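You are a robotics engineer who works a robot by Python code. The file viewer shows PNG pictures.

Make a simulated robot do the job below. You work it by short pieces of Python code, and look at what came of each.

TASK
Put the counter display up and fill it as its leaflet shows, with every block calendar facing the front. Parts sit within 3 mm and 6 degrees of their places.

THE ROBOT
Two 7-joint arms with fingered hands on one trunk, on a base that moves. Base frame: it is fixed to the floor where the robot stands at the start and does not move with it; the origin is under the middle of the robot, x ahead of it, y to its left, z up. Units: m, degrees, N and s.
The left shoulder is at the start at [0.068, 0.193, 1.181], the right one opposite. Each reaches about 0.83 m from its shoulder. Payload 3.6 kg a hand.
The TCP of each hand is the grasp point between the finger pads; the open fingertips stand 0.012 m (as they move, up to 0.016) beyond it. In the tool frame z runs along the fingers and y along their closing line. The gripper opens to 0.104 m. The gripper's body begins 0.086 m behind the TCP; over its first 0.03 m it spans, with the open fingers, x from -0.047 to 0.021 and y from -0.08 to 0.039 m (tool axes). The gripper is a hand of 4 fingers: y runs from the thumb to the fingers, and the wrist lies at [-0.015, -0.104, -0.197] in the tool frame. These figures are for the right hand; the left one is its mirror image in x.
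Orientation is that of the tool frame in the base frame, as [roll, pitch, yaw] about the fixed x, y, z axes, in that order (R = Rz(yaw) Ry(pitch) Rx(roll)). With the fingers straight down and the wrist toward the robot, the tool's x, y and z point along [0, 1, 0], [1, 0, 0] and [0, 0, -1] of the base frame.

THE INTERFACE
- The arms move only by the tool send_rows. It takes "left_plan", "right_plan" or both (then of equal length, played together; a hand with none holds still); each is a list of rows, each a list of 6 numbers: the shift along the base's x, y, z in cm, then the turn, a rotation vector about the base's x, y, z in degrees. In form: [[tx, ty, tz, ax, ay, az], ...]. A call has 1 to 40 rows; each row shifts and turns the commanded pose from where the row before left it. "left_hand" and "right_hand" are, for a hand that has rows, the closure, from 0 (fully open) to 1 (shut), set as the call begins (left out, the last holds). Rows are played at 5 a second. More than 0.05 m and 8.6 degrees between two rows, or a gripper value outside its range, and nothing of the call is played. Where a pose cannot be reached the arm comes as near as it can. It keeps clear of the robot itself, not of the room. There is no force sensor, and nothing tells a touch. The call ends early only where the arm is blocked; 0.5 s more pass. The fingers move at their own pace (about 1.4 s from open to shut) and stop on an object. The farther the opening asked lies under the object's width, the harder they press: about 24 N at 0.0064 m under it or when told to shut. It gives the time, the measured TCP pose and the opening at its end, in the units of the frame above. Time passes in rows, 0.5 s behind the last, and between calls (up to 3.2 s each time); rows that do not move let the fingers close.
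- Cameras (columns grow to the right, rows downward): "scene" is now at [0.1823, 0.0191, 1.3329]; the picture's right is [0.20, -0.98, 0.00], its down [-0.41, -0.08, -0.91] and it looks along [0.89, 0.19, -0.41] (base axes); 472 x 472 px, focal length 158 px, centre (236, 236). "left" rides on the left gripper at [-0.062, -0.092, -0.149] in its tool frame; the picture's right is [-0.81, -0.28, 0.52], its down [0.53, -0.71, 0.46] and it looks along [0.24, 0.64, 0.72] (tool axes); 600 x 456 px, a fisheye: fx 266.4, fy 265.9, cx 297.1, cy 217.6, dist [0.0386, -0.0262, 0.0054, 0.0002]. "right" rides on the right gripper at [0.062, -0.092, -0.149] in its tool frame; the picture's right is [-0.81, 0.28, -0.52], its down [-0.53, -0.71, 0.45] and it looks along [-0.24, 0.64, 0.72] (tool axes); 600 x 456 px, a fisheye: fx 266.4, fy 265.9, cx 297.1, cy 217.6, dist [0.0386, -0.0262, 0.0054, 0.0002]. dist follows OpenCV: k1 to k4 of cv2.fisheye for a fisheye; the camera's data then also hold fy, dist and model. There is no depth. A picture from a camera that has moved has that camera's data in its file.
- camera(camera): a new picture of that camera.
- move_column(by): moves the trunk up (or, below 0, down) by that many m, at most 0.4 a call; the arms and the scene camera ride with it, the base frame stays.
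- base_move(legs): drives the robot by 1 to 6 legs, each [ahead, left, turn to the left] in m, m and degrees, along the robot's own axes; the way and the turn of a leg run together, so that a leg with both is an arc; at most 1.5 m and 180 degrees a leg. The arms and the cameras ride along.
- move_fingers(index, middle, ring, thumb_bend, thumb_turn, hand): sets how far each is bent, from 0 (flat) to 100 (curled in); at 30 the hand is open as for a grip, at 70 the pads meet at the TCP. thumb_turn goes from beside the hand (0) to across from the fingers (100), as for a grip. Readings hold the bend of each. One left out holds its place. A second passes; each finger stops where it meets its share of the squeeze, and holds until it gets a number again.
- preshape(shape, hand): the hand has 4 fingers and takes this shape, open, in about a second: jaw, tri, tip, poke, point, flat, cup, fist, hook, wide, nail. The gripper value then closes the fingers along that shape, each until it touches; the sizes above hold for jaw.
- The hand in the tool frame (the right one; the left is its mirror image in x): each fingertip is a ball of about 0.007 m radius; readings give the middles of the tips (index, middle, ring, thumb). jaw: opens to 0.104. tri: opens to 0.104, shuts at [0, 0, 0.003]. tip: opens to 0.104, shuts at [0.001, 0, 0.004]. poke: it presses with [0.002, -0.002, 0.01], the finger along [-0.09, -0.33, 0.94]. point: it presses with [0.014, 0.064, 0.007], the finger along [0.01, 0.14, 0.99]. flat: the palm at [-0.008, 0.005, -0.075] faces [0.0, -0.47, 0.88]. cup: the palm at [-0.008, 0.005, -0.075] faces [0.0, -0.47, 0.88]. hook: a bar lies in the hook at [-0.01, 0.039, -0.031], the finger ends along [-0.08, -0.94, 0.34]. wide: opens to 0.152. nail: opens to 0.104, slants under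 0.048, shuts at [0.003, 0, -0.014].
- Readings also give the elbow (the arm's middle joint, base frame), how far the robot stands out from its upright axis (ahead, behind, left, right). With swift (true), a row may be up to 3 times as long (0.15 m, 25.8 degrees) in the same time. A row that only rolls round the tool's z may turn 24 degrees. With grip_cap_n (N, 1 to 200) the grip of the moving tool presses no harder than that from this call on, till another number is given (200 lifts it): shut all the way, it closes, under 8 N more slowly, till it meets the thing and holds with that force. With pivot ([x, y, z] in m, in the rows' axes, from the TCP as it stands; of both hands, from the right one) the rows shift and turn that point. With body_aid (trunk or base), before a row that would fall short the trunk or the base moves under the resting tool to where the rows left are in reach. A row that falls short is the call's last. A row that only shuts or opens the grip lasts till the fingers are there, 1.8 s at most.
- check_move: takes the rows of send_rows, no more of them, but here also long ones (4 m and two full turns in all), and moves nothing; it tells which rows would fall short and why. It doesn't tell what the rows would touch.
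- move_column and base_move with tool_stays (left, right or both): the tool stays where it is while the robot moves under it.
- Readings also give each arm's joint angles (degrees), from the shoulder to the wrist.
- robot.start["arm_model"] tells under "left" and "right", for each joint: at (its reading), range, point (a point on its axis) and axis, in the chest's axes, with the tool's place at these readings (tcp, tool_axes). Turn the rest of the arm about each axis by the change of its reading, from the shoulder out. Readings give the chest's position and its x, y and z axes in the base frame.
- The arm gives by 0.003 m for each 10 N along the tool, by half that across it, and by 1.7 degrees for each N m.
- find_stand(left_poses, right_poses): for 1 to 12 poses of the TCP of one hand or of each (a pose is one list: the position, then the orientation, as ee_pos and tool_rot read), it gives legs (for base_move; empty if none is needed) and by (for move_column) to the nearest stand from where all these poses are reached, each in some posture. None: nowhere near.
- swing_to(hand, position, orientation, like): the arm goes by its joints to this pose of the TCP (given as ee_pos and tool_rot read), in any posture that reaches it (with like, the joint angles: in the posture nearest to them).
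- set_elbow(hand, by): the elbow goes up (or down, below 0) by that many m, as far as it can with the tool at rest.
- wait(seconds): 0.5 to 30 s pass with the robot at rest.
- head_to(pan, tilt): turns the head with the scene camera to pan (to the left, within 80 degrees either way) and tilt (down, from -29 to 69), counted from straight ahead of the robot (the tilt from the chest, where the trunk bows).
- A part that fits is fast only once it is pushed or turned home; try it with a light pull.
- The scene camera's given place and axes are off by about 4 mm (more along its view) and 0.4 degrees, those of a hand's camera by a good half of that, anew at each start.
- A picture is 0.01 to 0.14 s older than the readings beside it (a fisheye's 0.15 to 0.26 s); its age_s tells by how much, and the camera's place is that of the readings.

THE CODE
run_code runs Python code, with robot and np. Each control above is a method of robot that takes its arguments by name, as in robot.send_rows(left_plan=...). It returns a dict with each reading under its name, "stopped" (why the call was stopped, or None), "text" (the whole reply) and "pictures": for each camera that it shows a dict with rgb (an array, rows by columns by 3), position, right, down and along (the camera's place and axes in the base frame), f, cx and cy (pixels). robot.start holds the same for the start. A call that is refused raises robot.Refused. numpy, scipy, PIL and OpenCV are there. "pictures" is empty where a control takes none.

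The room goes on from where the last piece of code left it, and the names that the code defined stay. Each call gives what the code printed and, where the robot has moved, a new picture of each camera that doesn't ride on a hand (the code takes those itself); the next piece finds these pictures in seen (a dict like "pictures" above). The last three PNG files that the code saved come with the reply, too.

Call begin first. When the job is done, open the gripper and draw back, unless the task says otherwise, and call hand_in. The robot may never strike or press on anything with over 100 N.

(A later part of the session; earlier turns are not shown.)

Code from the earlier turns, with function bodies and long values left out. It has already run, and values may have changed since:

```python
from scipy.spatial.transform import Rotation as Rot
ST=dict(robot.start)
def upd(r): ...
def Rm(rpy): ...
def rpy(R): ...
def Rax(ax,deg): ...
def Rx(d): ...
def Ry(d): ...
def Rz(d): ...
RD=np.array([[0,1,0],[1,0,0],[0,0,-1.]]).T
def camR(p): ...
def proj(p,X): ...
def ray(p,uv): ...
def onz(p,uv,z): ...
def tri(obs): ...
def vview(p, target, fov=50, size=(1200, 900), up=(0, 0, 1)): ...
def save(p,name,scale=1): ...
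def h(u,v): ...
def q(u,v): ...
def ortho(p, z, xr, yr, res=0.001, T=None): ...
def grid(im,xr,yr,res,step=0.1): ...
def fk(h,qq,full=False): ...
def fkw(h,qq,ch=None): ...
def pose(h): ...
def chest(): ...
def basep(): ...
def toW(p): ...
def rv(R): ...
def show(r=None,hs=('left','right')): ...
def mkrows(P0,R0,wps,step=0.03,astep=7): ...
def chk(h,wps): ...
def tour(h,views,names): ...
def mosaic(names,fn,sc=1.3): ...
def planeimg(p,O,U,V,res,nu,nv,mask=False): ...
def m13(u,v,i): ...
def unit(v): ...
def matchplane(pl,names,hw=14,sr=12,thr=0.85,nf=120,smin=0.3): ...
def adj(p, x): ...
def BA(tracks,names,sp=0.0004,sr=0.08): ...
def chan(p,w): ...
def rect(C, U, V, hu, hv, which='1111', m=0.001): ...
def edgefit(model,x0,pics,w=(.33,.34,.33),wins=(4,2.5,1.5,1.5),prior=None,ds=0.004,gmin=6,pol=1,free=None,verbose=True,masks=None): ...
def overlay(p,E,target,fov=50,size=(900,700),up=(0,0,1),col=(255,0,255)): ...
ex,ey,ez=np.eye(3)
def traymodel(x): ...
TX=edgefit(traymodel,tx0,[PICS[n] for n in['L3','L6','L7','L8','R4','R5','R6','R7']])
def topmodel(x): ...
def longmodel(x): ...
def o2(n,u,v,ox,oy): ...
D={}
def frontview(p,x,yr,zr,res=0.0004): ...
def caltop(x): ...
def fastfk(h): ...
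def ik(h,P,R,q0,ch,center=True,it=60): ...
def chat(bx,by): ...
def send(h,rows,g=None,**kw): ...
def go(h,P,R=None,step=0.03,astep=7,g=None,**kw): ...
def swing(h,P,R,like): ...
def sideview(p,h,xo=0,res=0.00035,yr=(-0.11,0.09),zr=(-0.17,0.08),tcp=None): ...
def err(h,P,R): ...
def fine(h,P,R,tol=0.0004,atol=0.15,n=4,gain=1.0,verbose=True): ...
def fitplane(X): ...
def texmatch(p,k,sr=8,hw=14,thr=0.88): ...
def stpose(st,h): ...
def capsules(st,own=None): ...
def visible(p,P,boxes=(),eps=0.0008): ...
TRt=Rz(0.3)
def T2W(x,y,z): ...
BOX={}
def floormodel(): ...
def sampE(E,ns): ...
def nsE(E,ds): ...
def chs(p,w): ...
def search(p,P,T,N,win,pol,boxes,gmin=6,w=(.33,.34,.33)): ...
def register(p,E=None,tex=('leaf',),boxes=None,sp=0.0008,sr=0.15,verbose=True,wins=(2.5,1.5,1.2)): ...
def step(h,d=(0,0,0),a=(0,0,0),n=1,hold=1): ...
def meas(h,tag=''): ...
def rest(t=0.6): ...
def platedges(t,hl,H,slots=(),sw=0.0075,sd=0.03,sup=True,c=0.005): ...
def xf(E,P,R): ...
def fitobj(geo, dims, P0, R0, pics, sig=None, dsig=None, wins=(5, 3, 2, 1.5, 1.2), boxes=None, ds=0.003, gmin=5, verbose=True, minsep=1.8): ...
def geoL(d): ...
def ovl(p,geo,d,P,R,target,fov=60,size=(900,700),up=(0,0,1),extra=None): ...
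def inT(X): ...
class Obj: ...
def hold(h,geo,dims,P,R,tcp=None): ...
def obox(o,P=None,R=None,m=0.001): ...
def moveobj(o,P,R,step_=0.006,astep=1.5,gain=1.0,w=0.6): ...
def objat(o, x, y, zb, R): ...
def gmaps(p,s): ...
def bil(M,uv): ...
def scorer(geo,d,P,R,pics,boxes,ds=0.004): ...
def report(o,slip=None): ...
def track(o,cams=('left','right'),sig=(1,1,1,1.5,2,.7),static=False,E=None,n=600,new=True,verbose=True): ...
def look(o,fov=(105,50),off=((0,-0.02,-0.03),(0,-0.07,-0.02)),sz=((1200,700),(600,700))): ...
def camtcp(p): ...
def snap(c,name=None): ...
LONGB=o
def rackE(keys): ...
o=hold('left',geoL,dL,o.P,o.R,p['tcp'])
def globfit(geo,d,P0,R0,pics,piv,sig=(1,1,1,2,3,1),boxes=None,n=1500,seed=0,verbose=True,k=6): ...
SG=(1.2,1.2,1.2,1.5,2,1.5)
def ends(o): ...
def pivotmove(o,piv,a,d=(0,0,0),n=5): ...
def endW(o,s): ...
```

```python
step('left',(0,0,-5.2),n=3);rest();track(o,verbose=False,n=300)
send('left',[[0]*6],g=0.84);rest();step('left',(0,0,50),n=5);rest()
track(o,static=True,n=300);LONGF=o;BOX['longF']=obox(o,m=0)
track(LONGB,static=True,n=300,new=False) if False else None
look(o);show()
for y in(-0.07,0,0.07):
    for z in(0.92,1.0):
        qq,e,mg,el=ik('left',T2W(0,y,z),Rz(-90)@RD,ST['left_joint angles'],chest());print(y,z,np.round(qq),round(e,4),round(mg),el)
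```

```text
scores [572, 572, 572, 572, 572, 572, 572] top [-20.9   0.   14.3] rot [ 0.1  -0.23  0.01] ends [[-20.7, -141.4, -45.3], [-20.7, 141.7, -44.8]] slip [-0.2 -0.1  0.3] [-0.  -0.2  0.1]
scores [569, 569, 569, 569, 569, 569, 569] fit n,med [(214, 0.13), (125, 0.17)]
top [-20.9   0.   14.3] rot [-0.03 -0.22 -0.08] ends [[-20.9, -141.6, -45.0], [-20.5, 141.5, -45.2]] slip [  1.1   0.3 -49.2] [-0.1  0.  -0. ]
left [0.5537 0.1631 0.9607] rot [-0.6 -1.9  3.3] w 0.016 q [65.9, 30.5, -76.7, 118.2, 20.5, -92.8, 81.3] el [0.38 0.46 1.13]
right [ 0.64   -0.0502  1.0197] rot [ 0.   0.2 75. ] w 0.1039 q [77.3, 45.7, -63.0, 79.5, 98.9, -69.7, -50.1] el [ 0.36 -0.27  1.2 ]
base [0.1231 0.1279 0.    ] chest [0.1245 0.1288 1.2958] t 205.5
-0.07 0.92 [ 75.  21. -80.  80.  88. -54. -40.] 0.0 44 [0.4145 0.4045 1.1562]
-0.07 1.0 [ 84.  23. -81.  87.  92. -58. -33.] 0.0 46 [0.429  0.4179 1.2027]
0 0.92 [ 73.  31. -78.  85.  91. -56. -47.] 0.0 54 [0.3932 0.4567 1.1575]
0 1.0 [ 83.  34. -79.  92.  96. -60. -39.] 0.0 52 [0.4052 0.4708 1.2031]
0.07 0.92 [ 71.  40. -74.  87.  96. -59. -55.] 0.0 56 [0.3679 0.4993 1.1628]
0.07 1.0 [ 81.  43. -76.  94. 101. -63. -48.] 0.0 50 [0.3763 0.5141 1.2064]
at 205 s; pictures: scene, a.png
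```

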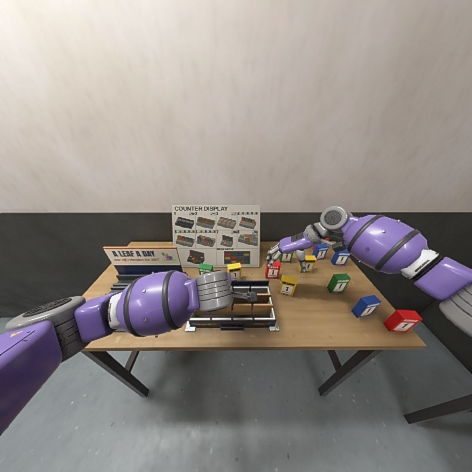

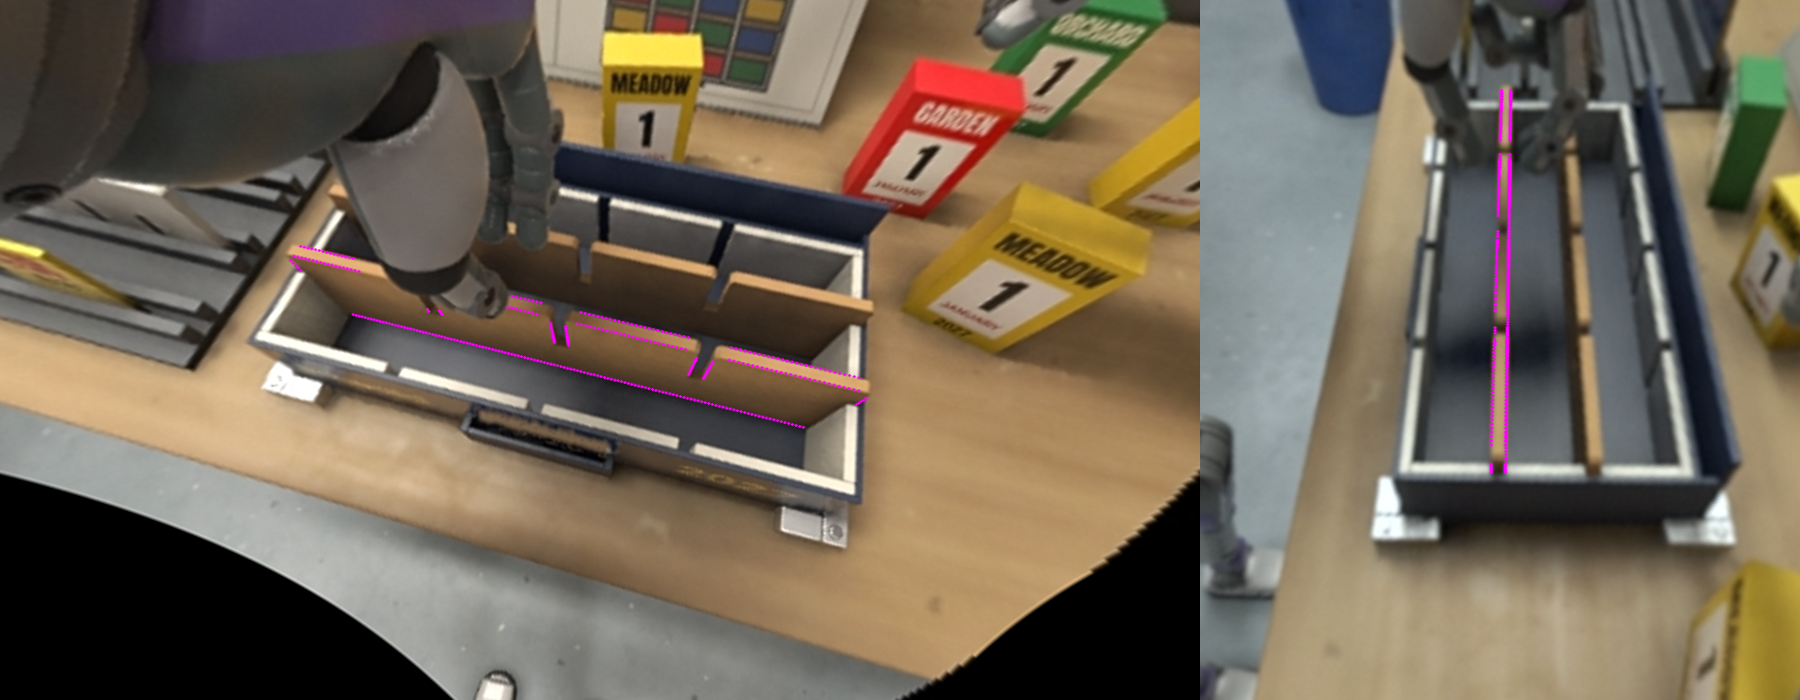

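```python
def geoS(d): return platedges(d[0],d[1],d[2],(-0.021,0.021),d[3],0.03,False,c=0.004),((0,0,-d[2]/2),(d[0]/2,d[1],d[2]/2))
dS=np.array([0.006,0.0644,0.0595,0.0075])
for k in D: D[k][5]=0.006 if k!='tag' else 0.004
def pickplate(key,geo,d,rest_keys,depth=0.0055,g0=0.8,cap=14,lift=85):
    x=D[key];Rg=Rz(x[3])@RD;Pg=np.array([x[0],x[1],0.9257-depth])
    send('left',[[0]*6],g=g0)
    P0=pose('left')[0]
    if P0[2]<0.985: go('left',[P0[0],P0[1],0.99])
    go('left',Pg+[0,0,0.07],Rg);go('left',Pg+[0,0,0.025],Rg,step=0.012);rest()
    p=register(snap('left'),E=rackE(rest_keys+[key])+traymodel(TX),tex=('leaf','hdr'));e=Pg-p['tcp'][0];print('to go',e*1000)
    step('left',e*1000,rv(Rg@p['tcp'][1].T),n=5);rest()
    send('left',[[0]*6],g=1.0,grip_cap_n=cap);rest();print(ST['left_fingertips'])
    RE=rackE(rest_keys)+traymodel(TX);p=register(snap('left'),E=RE,tex=('leaf','hdr'));print('tcp-Pg',(p['tcp'][0]-Pg)*1000)
    o=hold('left',geo,d,np.array([x[0],x[1],0.9257]),Rz(x[3]),p['tcp'])
    step('left',(0,0,20),n=5);step('left',(0,0,lift-20),n=6);rest();track(o,cams=('left',),E=RE,sig=(1,1,1,1.5,2,1.5));return o
go('right',[0.60,-0.13,1.03],Rz(60)@RD)
o=pickplate('s3',geoS,dS,['s1','s2','tag']);look(o,fov=(70,),off=((0,0,-0.03),));show()
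```

```text
reg left edges 440 0.14 tex 83 0.1 dTCP [ 0.19 -0.05  0.3 ] [-0.02 -0.03  0.08]
to go [  0.3145   0.2147 -26.012 ]
[[-0.0086, 0.007, 0.0038], [0.0093, 0.0078, 0.0034], [0.0248, -0.0065, -0.0623], [0.0002, -0.009, 0.0029]]
reg left edges 305 0.1 tex 67 0.11 dTCP [ 0.76 -0.33  0.29] [ 0.02 -0.04  0.05]
tcp-Pg [-0.0289 -0.5141  0.1357]
scores [482, 482, 482, 482, 482, 482, 482] fit n,med [(91, 0.12)]
top [ -8.7 285.8 104.6] rot [-0.98 -1.64  3.19] ends [[-3.4, 220.6, 46.3], [-10.6, 349.1, 44.0]] slip [-2.9  0.6  1.3] [-0.9 -1.7  3.1]
left [0.5646 0.4264 1.0049] rot [-0.2 -0.2  0.2] w 0.0005 q [63.8, 75.7, -64.1, 120.2, 47.4, -58.9, 52.9] el [0.23 0.61 1.24]
right [ 0.6001 -0.1303  1.03  ] rot [-0.6 -0.2 60.3] w 0.1039 q [71.0, 63.0, -59.2, 93.9, 98.1, -62.6, -38.5] el [ 0.29 -0.33  1.22]
base [0.1231 0.1279 0.    ] chest [0.1245 0.1288 1.2959] t 219.3
at 219 s; pictures: scene, a.png
```

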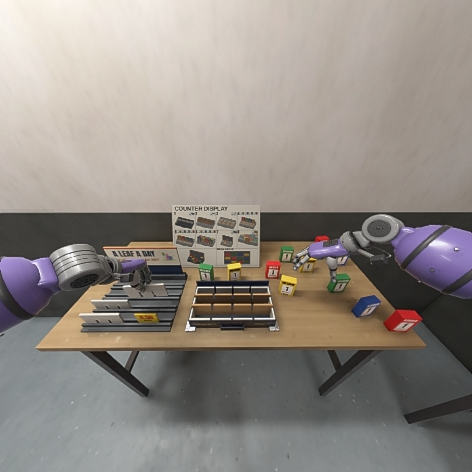

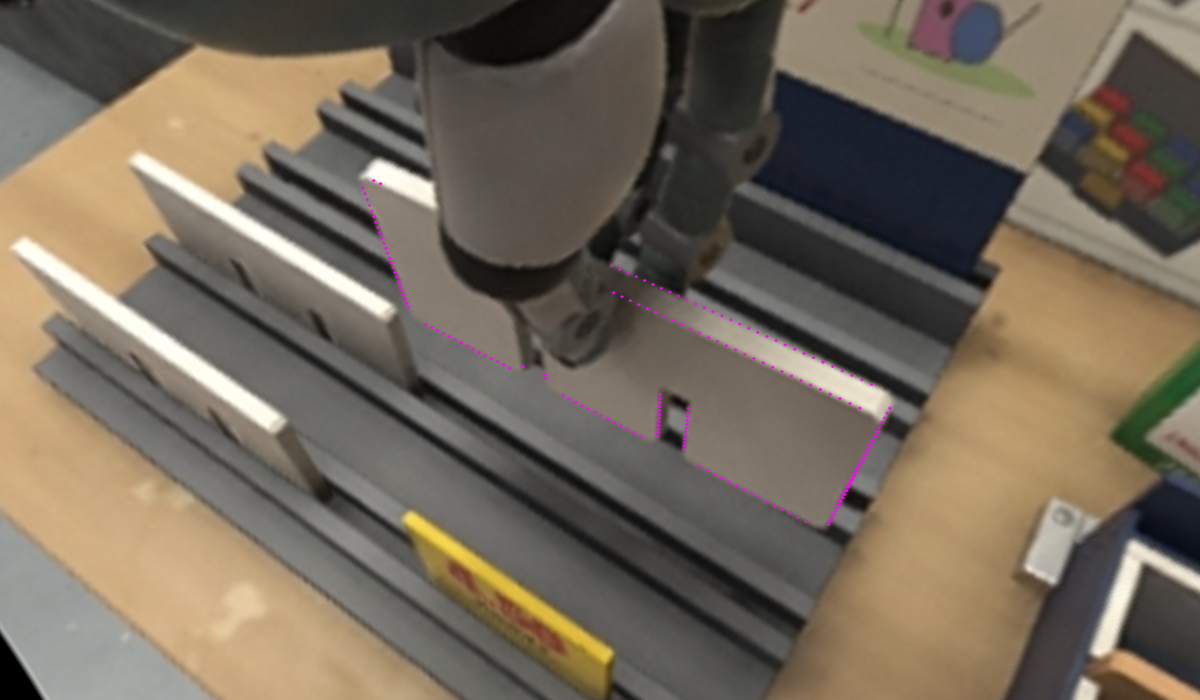

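```python
def tcpfor(o,P,R):
    Rt=R@o.r.T;return P-Rt@o.p,Rt
RS=TRt@Rz(-90)
Pt,Rt=tcpfor(o,*objat(o,0,-70,45,RS));print(chk('left',[(Pt,Rt)]))
go('left',Pt,Rt,step=0.025,astep=6);step('left',(0,0,-18),n=4);rest();show()
track(o,sig=(1.5,1.5,1.5,2,2,2),n=1000)
def lookS(o): look(o,fov=(70,40),off=((0,0,-0.04),(0,0,-0.04)),sz=((900,700),(900,700)))
lookS(o)
P_,R_,d_=fitobj(geoS,dS,o.P,o.R,list(o.pics.values()),dsig=[.001,.002,.003,.001],wins=(1.5,1.2));print(d_,inT(P_))
```

```text
every row is in reach
left fingertips at the last pose, as now bent (base frame): [[0.522, 0.22, 1.0], [0.541, 0.226, 1.001], [0.552, 0.237, 1.07], [0.528, 0.238, 1.002]]
left [0.5736 0.0694 0.9859] rot [  2.1   0.4 -92.9] w 0.0 q [79.9, 21.0, -76.2, 84.7, 88.1, -63.0, -36.7] el [0.43 0.41 1.18]
right [ 0.6001 -0.1303  1.03  ] rot [-0.6 -0.2 60.2] w 0.1039 q [71.0, 63.0, -59.2, 93.9, 98.0, -62.6, -38.5] el [ 0.29 -0.33  1.22]
base [0.1231 0.1279 0.    ] chest [0.1245 0.1288 1.2959] t 225.0
scores [570, 570, 570, 570, 570, 570, 570] fit n,med [(85, 0.11), (107, 0.23)]
top [ -2.1 -71.1  84.2] rot [  0.74   0.73 -91.45] ends [[-66.5, -68.5, 24.7], [62.3, -71.8, 24.7]] slip [-0.6 -0.1 -0.9] [ 0.7  0.2 -1.7]
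fit n,med [(86, 0.07), (107, 0.18)]
[0.0062 0.0642 0.0598 0.0074] [ -2.2242 -71.1058  84.3621]
at 225 s; pictures: scene, a.png
```

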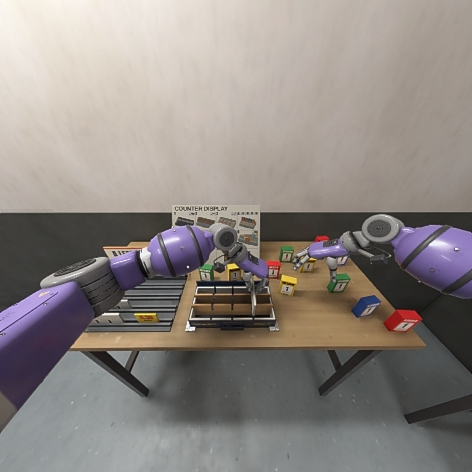

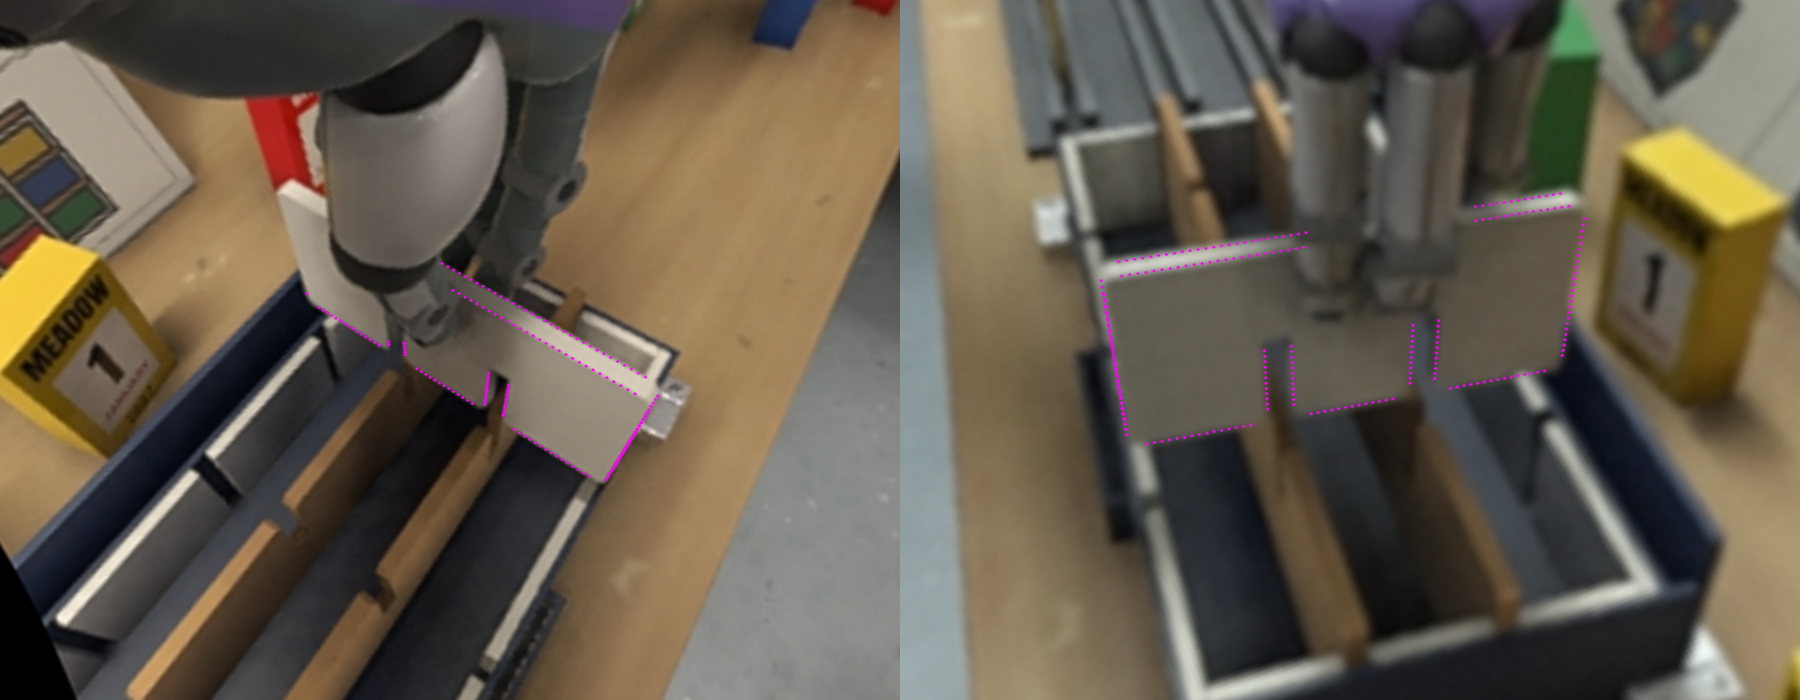

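```python
dS=np.array([0.006,0.0642,0.0598,0.0074]);o.d=dS
def laterr(o,x,y,R):
    cc,hs=o.geo(o.d)[1];c=np.array([x,y]);t=(TRt.T@R@ey)[:2]*hs[1]*1000
    e=ends(o);return np.array([e[0][:2]-(c-t),e[1][:2]-(c+t)])
def align(o,x,y,zb,R,tol=0.8,n=5,cams=('left','right'),sig=SG,rt=1.5,gain=0.85):
    for i in range(n):
        moveobj(o,*objat(o,x,y,zb,R),step_=0.0015,astep=0.4,gain=1 if i==0 else gain);track(o,cams=cams,verbose=False,sig=sig,n=400)
        e=laterr(o,x,y,R);a=rv(o.R@R.T)
        if np.abs(e).max()<tol and np.abs(a).max()<rt: return True
    print('not aligned',e);return False
def descend(o,x,y,R,zs,cams=('left','right'),sig=SG,gain=0.7,tolz=1.8):
    for zb in zs:
        P,Rr=objat(o,x,y,zb,R);Rd=Rr@o.R.T;Pn=P+Rd@(o.tcp[0]-o.P);d=(Pn-o.tcp[0])*1000;a=rv(Rd)*gain
        # lateral part with reduced gain, full vertical part
        Rg_=Rot.from_rotvec(np.radians(a)).as_matrix();cc,hs=o.geo(o.d)[1];B=o.P+o.R@[0,0,-2*hs[2]];Bt=P+Rr@[0,0,-2*hs[2]]
        Bt[:2]=B[:2]+gain*(Bt[:2]-B[:2]);d=(Bt+Rg_@(o.tcp[0]-B)-o.tcp[0])*1000
        step(o.h,d,a,max(2,int(np.ceil(np.linalg.norm(d)/2))));rest();track(o,cams=cams,verbose=False,sig=sig,n=300)
        e=ends(o)
        if (e[0][2]+e[1][2])/2>zb+tolz or abs(e[0][2]-e[1][2])>3.5 or np.abs(o.slip[0]).max()>2.5: print('stuck or slipped at',zb);return False
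    return True
ok=align(o,0,-70.2,19,RS,tol=1.0) and align(o,0,-70.2,4,RS,tol=0.8) and descend(o,0,-70.2,RS,[-3.5,-12,-19,-30])
print(ok);lookS(o)
```

```text
scores [591, 591, 591, 591, 591, 591, 591] top [ -0.  -71.1  79.5] rot [  0.15  -0.   -90.21] ends [[-64.1, -70.7, 19.6], [64.3, -71.2, 19.8]] slip [-0.1 -0.1 -0.1] [ 0.  -0.1 -0. ]
scores [585, 585, 585, 585, 585, 585, 585] top [ -0.1 -69.9  78.6] rot [  0.73  -0.79 -87.68] ends [[-63.3, -72.6, 17.7], [65.0, -67.4, 19.9]] slip [-0.1  0.3  0.1] [-0.2 -0.9  2.5]
scores [583, 583, 583, 583, 583, 583, 583] top [  0.5 -69.7  78.3] rot [ -0.38   0.18 -89.83] ends [[-64.1, -70.0, 18.9], [64.3, -69.6, 18.1]] slip [0.2 0.1 0.1] [ 0.   0.3 -0.5]
scores [579, 579, 579, 579, 579, 579, 579] top [  0.6 -70.5  63.4] rot [  0.03  -0.18 -90.58] ends [[-63.5, -70.0, 3.4], [64.9, -71.3, 3.7]] slip [ 0.4 -0.  -0.1] [ 0.1  0.1 -0.7]
scores [589, 589, 589, 589, 589, 589, 589] top [ -0.4 -69.7  64.5] rot [  0.09  -0.15 -90.63] ends [[-64.5, -69.0, 4.6], [63.9, -70.4, 4.9]] slip [-0.1 -0.   0. ] [ 0.  -0.1 -0. ]
scores [592, 592, 592, 592, 592, 592, 592] top [ -0.3 -70.8  63.6] rot [  0.04  -0.09 -90.09] ends [[-64.4, -70.7, 3.7], [64.0, -70.9, 3.9]] slip [0.1 0.1 0. ] [-0.  0.  0.]
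scores [545, 543, 543, 543, 540, 540, 540] top [  3.  -70.   56.3] rot [ -0.25   0.01 -89.52] ends [[-61.4, -70.7, -3.3], [67.0, -69.6, -3.7]] slip [-0.3  0.2  0.4] [ 0.  -0.1  0.1]
scores [593, 593, 593, 593, 593, 593, 593] top [ -1.6 -70.2  48.3] rot [  1.09  -0.14 -90.21] ends [[-65.0, -69.3, -12.4], [63.4, -69.8, -10.6]] slip [-0.1 -0.3 -0.4] [ 0.  -0.7 -0.2]
scores [575, 575, 575, 575, 575, 575, 575] top [  0.  -70.1  39.7] rot [ -1.21   0.15 -90.08] ends [[-65.1, -70.7, -19.1], [63.3, -70.9, -21.1]] slip [0.4 0.5 0.1] [-0.7  1.3  0.1]
scores [564, 564, 564, 564, 561, 560, 560] top [  0.3 -69.7  30.3] rot [ -0.84   0.09 -89.85] ends [[-64.5, -70.4, -28.8], [63.9, -70.0, -30.1]] slip [-0.1  0.2  0.2] [-0.3  0.2  0.3]
True
at 244 s; pictures: scene, a.png
```

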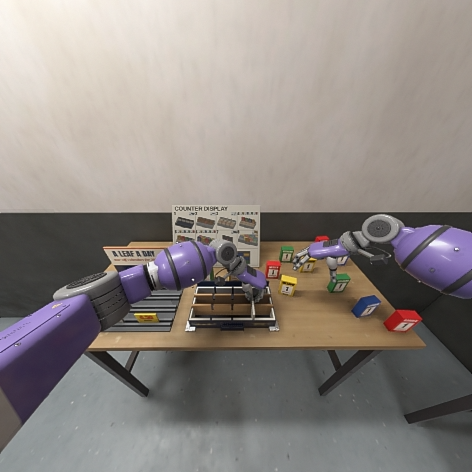

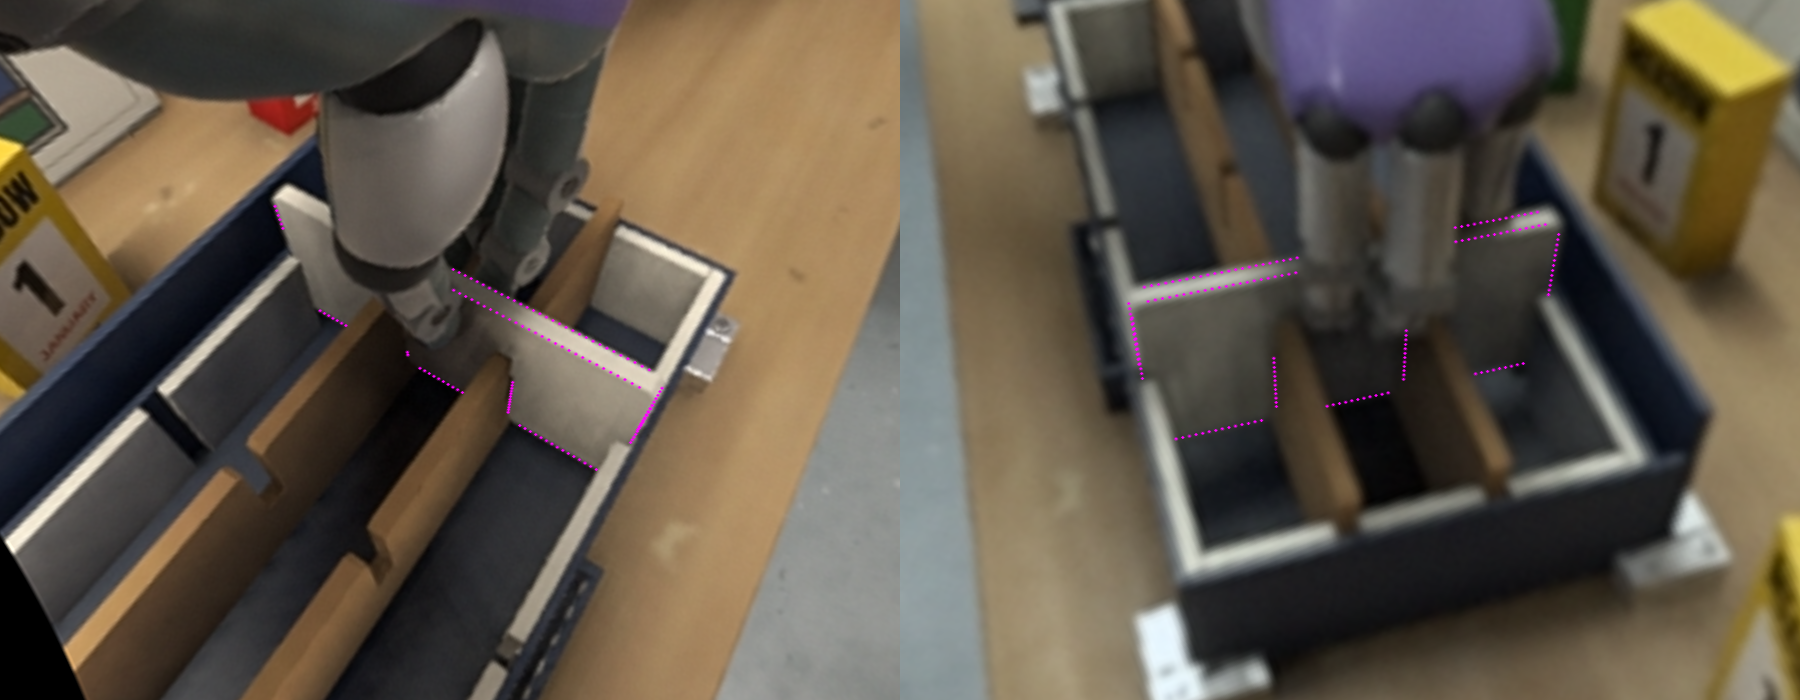

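```python
ok=descend(o,-0.3,-70.2,RS,[-38,-44.5],gain=0.5);print(ok,ST['left_fingertips']);lookS(o)
```

```text
scores [546, 546, 546, 546, 546, 546, 544] top [  0.6 -69.8  21.6] rot [ -1.06   0.31 -90.63] ends [[-64.5, -69.6, -37.2], [63.8, -71.0, -39.2]] slip [ 0.1 -0.1 -0.3] [ 0.   0.3 -0.8]
scores [563, 563, 563, 563, 563, 563, 563] top [ -0.8 -69.8  15.9] rot [  0.18   0.1  -89.93] ends [[-65.0, -69.7, -43.9], [63.4, -69.6, -43.8]] slip [-0.6  0.1  0.2] [ 0.  -0.7  0.2]
True [[-0.0103, 0.0069, 0.0039], [0.0089, 0.0063, 0.0041], [0.0252, -0.0036, -0.0652], [0.0008, -0.0104, 0.0041]]
at 248 s; pictures: scene, a.png
```

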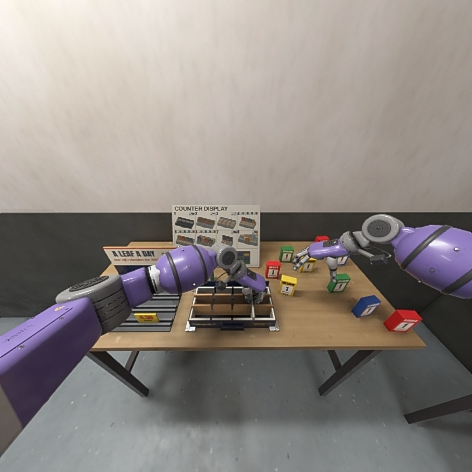

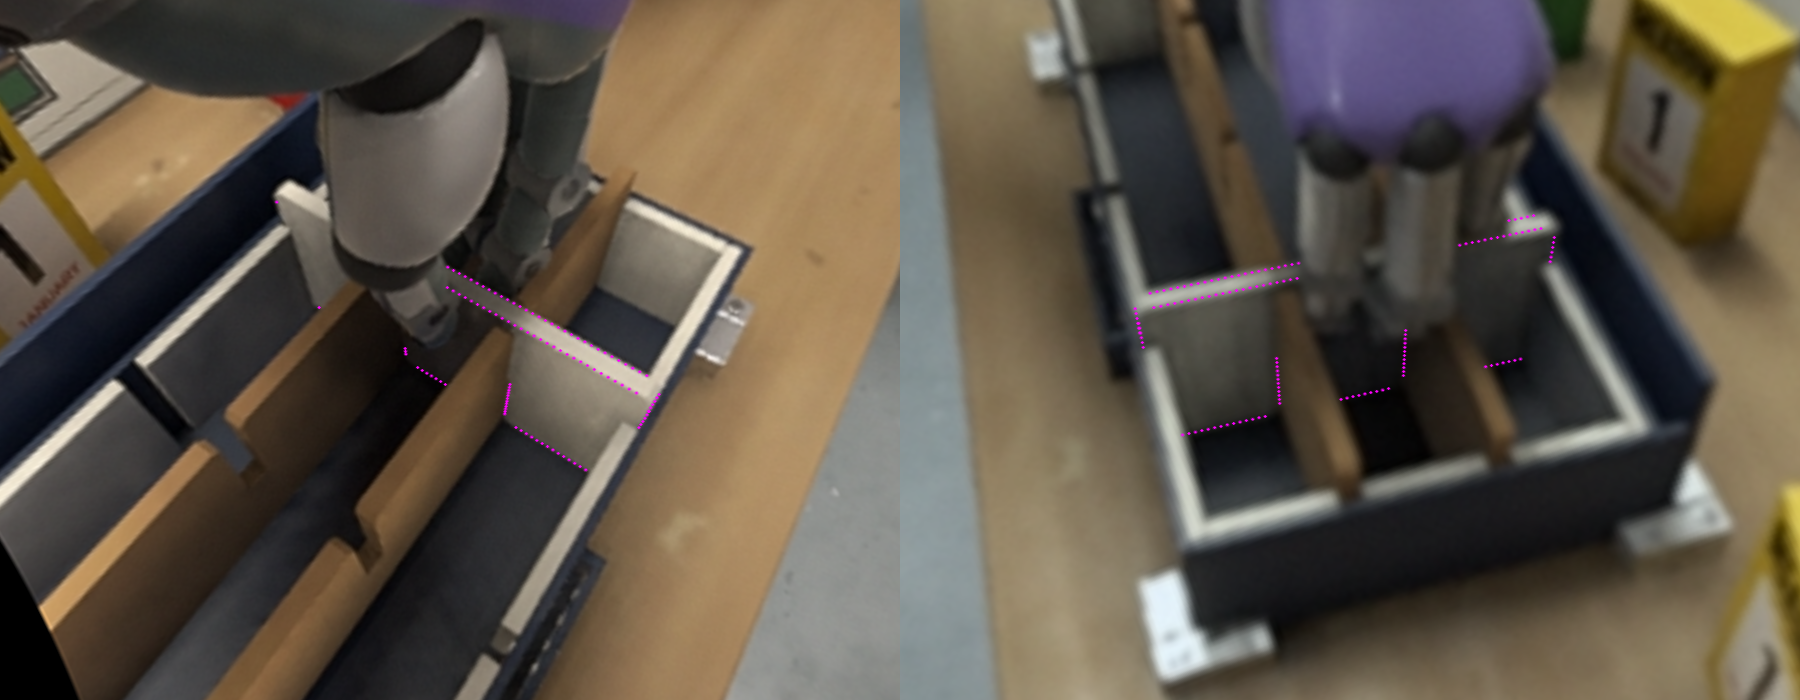

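```python
def release(o,g=0.85,up=50,cams=('left','right')):
    send(o.h,[[0]*6],g=g);rest();step(o.h,(0,0,15),n=3);step(o.h,(0,0,up-15),n=3);rest();track(o,static=True,n=300,cams=cams,verbose=False)
step('left',(0,0,-1.0));release(o);SH={'R':o};BOX['shR']=obox(o,m=0);lookS(o)
o=pickplate('s2',geoS,dS,['s1','tag']);show()
Pt,Rt=tcpfor(o,*objat(o,0,0,45,RS));print(chk('left',[(Pt,Rt)])[:100])
go('left',Pt,Rt,step=0.025,astep=6);step('left',(0,0,-18),n=4);go('right',[0.60,-0.07,1.03],Rz(60)@RD);rest()
track(o,sig=(1.5,1.5,1.5,2,2,2),n=1000);import shutil;shutil.copy('a.png','b.png');lookS(o)
```

```text
scores [591, 591, 591, 591, 591, 591, 591] top [ -0.5 -69.9  14.4] rot [  0.33  -0.05 -90.21] ends [[-64.4, -69.5, -45.7], [64.0, -69.9, -45.1]] slip [  0.9   1.  -50.8] [-0.1 -0.2 -0.3]
reg left edges 232 0.08 tex 40 0.07 dTCP [ 1.23 -0.34  0.55] [ 0.02 -0.07  0.09]
to go [  1.3192   1.8416 -23.9856]
[[-0.0074, 0.008, 0.0041], [0.0098, 0.0084, 0.0038], [0.0249, -0.0061, -0.0621], [0.0011, -0.0074, 0.0032]]
reg left edges 159 0.08 tex 35 0.08 dTCP [ 0.13 -0.45  0.26] [0.04 0.05 0.12]
tcp-Pg [-0.131  -0.247   0.3058]
scores [560, 560, 560, 560, 560, 560, 560] fit n,med [(102, 0.11)]
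top [ -7.  436.6 105.2] rot [-1.34  0.79  0.36] ends [[-7.4, 371.0, 47.0], [-8.2, 499.4, 44.0]] slip [-1.3  0.4  2.5] [-1.3  0.9  0.4]
left [0.5639 0.5781 1.0045] rot [-0.   0.1  0.1] w 0.0015 q [60.4, 87.5, -62.6, 101.2, 72.6, -40.5, 21.2] el [0.18 0.64 1.27]
right [ 0.6001 -0.1303  1.03  ] rot [-0.6 -0.2 60.3] w 0.1039 q [71.1, 63.0, -59.1, 94.0, 98.1, -62.6, -38.5] el [ 0.29 -0.33  1.22]
base [0.1231 0.1279 0.    ] chest [0.1247 0.1288 1.2956] t 267.0
every row is in reach
left fingertips at the last pose, as now bent (base frame): [[0.504, 0.286, 1.
scores [543, 543, 543, 543, 543, 543, 543] fit n,med [(87, 0.08), (114, 0.2)]
top [ 0.1 -3.1 86.1] rot [  0.74  -0.65 -88.46] ends [[-63.1, -4.7, 25.3], [65.2, -1.3, 27.3]] slip [ 0.5 -0.  -0.6] [ 0.  -1.1  0.9]
at 274 s; pictures: scene, b.png, a.png
```

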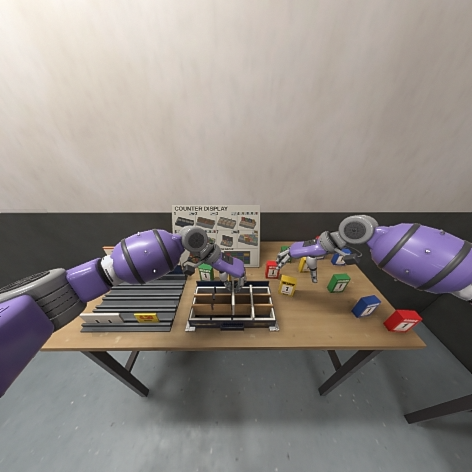

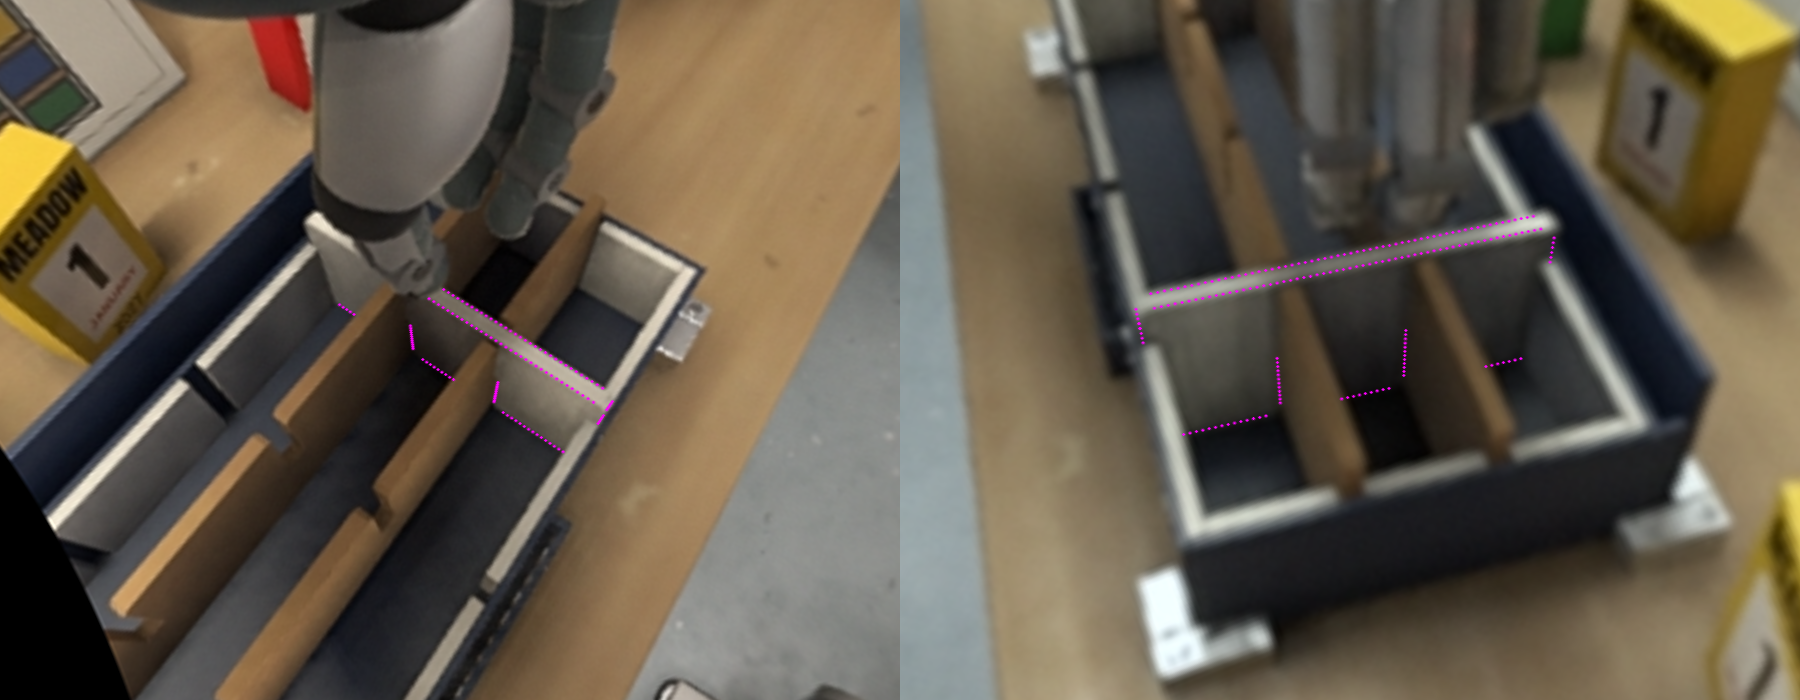

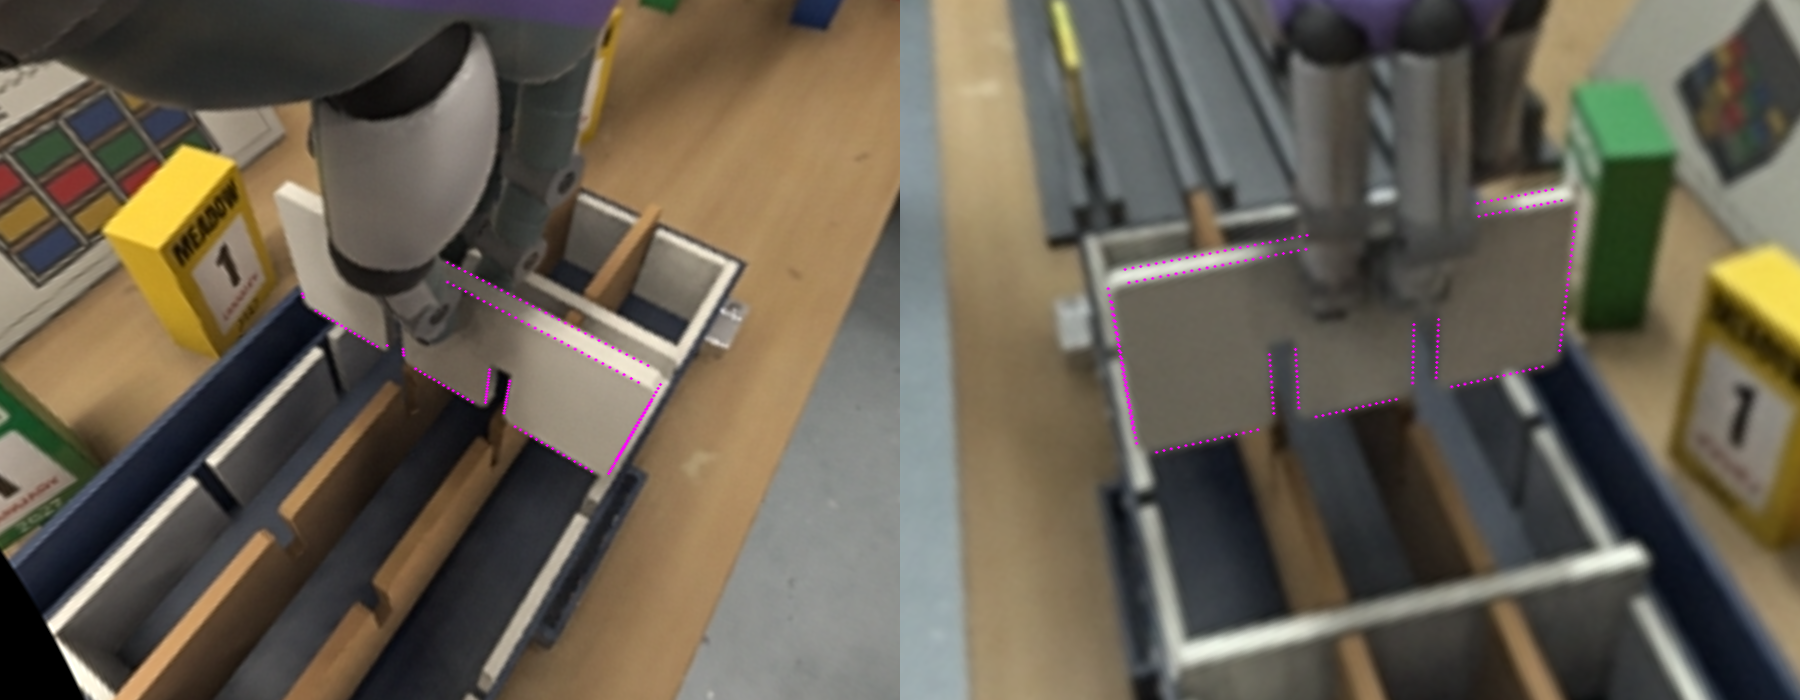

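```python
ok=align(o,-0.2,-0.1,19,RS,tol=1.0) and align(o,-0.2,-0.1,4,RS,tol=0.8) and descend(o,-0.2,-0.1,RS,[-3.5,-12,-19,-30],gain=0.6) and descend(o,-0.3,-0.1,RS,[-38,-44.5],gain=0.5)
print(ok);lookS(o)
```

```text
scores [572, 572, 572, 572, 572, 572, 572] top [ 0.   1.1 79.4] rot [ -2.42  -0.21 -93.85] ends [[-65.5, 3.8, 21.1], [62.5, -4.9, 18.2]] slip [-0.3  0.9  0.2] [-1.7  1.8 -3.9]
scores [534, 534, 534, 534, 534, 534, 534] top [-0.9 -0.4 77.6] rot [  1.18  -0.83 -89.43] ends [[-63.8, -0.8, 16.4], [64.6, 0.5, 19.3]] slip [-0.5 -0.4 -0.6] [ 0.4 -1.6  1.4]
scores [588, 588, 588, 588, 588, 587, 587] top [-0.7 -0.1 64.1] rot [ -0.45  -0.   -89.98] ends [[-65.2, -0.4, 4.6], [63.2, -0.3, 4.0]] slip [-0.  0.  0.] [ 0.   0.1 -0. ]
scores [590, 590, 590, 590, 590, 590, 590] top [-0.8  0.1 63.2] rot [ -0.39  -0.08 -89.93] ends [[-65.2, -0.3, 3.6], [63.2, -0.2, 3.2]] slip [-0.1  0.   0.1] [-0.  -0.1  0. ]
scores [586, 586, 586, 586, 586, 586, 586] top [-0.9 -1.8 60.6] rot [  0.87   0.89 -88.96] ends [[-65.1, -1.8, 0.8], [63.2, 0.5, 0.8]] slip [-0.4 -0.3  0.6] [1.1 0.3 1. ]
stuck or slipped at -3.5
False
at 285 s; pictures: scene, a.png
```

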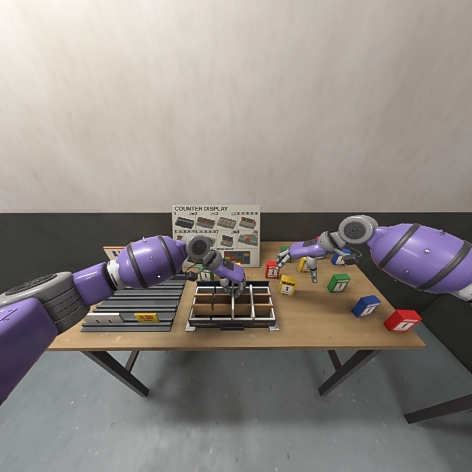

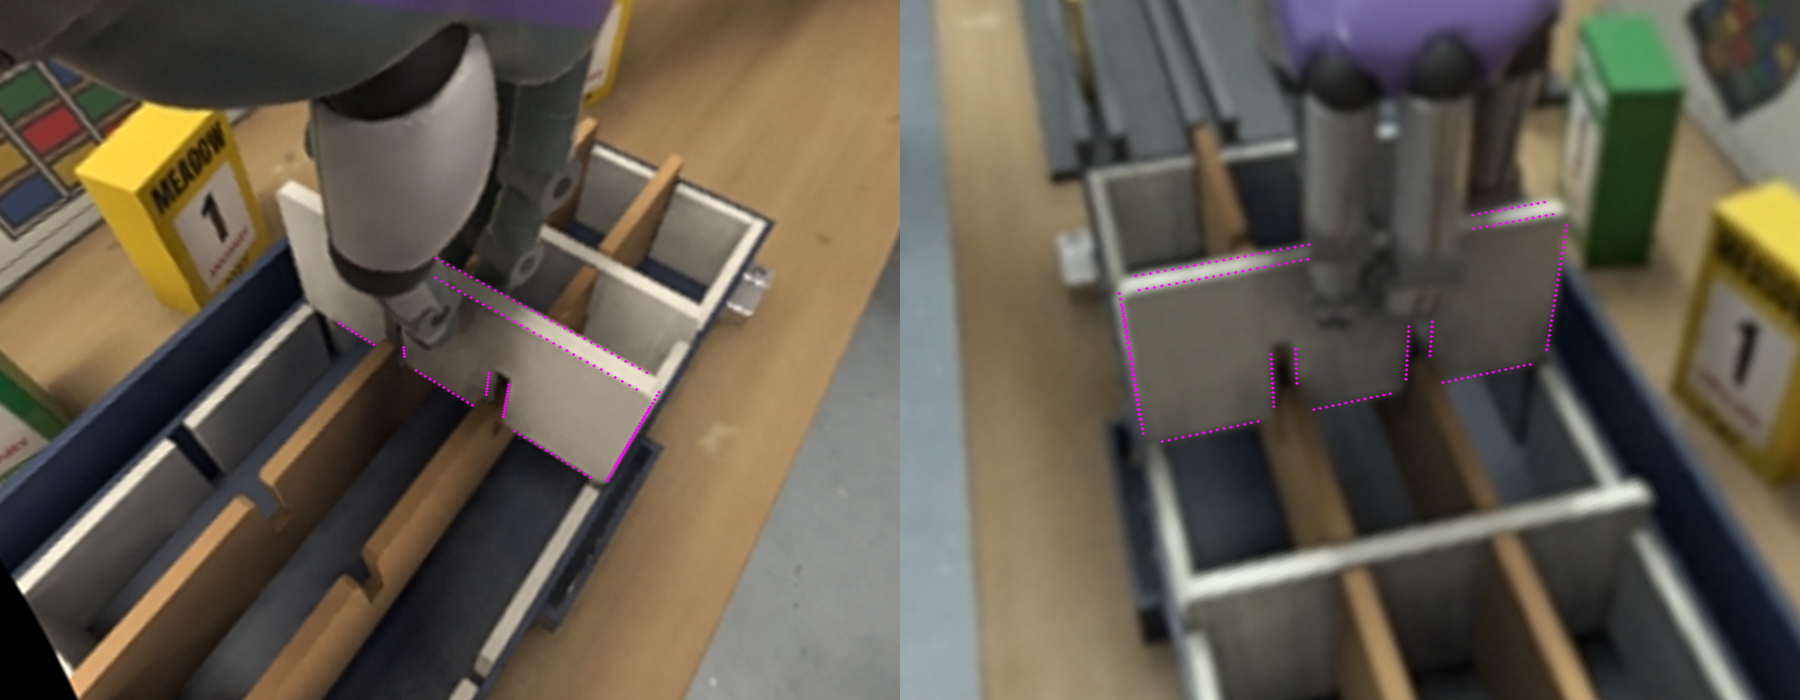

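```python
def enter(o,x,y,R,z0=2.0,z1=-2.5,tries=4,tol=0.7,**kw):
    for i in range(tries):
        if not align(o,x,y,z0,R,tol=tol,**kw): return False
        e=ends(o);zc=(e[0][2]+e[1][2])/2
        step(o.h,(0,0,z1-zc),n=5);rest();track(o,verbose=False,sig=SG,n=300,**kw);e=ends(o)
        if max(e[0][2],e[1][2])<z1+1.4: return True
        print('not in; lifting');step(o.h,(0,0,z0-z1),n=4);rest();track(o,verbose=False,sig=SG,n=300,**kw)
    return False
step('left',(0,0,6),n=5);rest();track(o,verbose=False,sig=SG)
ok=enter(o,-0.1,-0.1,RS) and descend(o,-0.2,-0.1,RS,[-12,-19,-30],gain=0.6) and descend(o,-0.3,-0.1,RS,[-38,-44.5],gain=0.5)
print(ok);lookS(o)
```

```text
scores [571, 571, 571, 571, 571, 571, 571] top [-0.5 -0.4 62.1] rot [  0.68   0.19 -89.26] ends [[-64.4, -0.6, 2.0], [64.0, 1.0, 2.7]] slip [ 0.2  0.1 -0.6] [-0.7 -0.3 -0.3]
scores [591, 591, 591, 591, 591, 591, 590] top [-0.8 -0.7 62.1] rot [  0.01   0.26 -90.04] ends [[-65.1, -0.4, 2.4], [63.3, -0.5, 2.1]] slip [-0. -0. -0.] [ 0.1 -0.  -0. ]
scores [576, 576, 575, 575, 575, 575, 575] top [ 0.3  0.4 62.1] rot [ -0.03   0.34 -90.05] ends [[-64.1, 0.7, 2.6], [64.3, 0.6, 2.0]] slip [0. 0. 0.] [ 0.   0.1 -0. ]
scores [553, 553, 553, 553, 553, 553, 553] top [ 0.5 -0.7 62.1] rot [  0.06  -0.39 -89.99] ends [[-63.4, -0.9, 2.0], [65.0, -0.9, 2.6]] slip [ 0. -0. -0.] [ 0.1 -0.   0.1]
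scores [593, 593, 593, 593, 593, 593, 593] top [-0.9 -0.3 61.7] rot [ -0.02   0.16 -90.33] ends [[-65.3, 0.1, 2.1], [63.1, -0.6, 1.8]] slip [-0.2 -0.   0. ] [ 0.   0.2 -0.3]
scores [582, 582, 582, 582, 582, 582, 582] top [ 0.3 -0.5 61.7] rot [ -0.43   1.03 -91.3 ] ends [[-64.9, 1.4, 2.9], [63.5, -1.5, 0.8]] slip [ 0.2 -0.1 -0.1] [ 0.3  0.8 -1. ]
not aligned [[-0.5622  1.4893]
 [-0.6118 -1.412 ]]
False
at 293 s; pictures: scene, a.png
```

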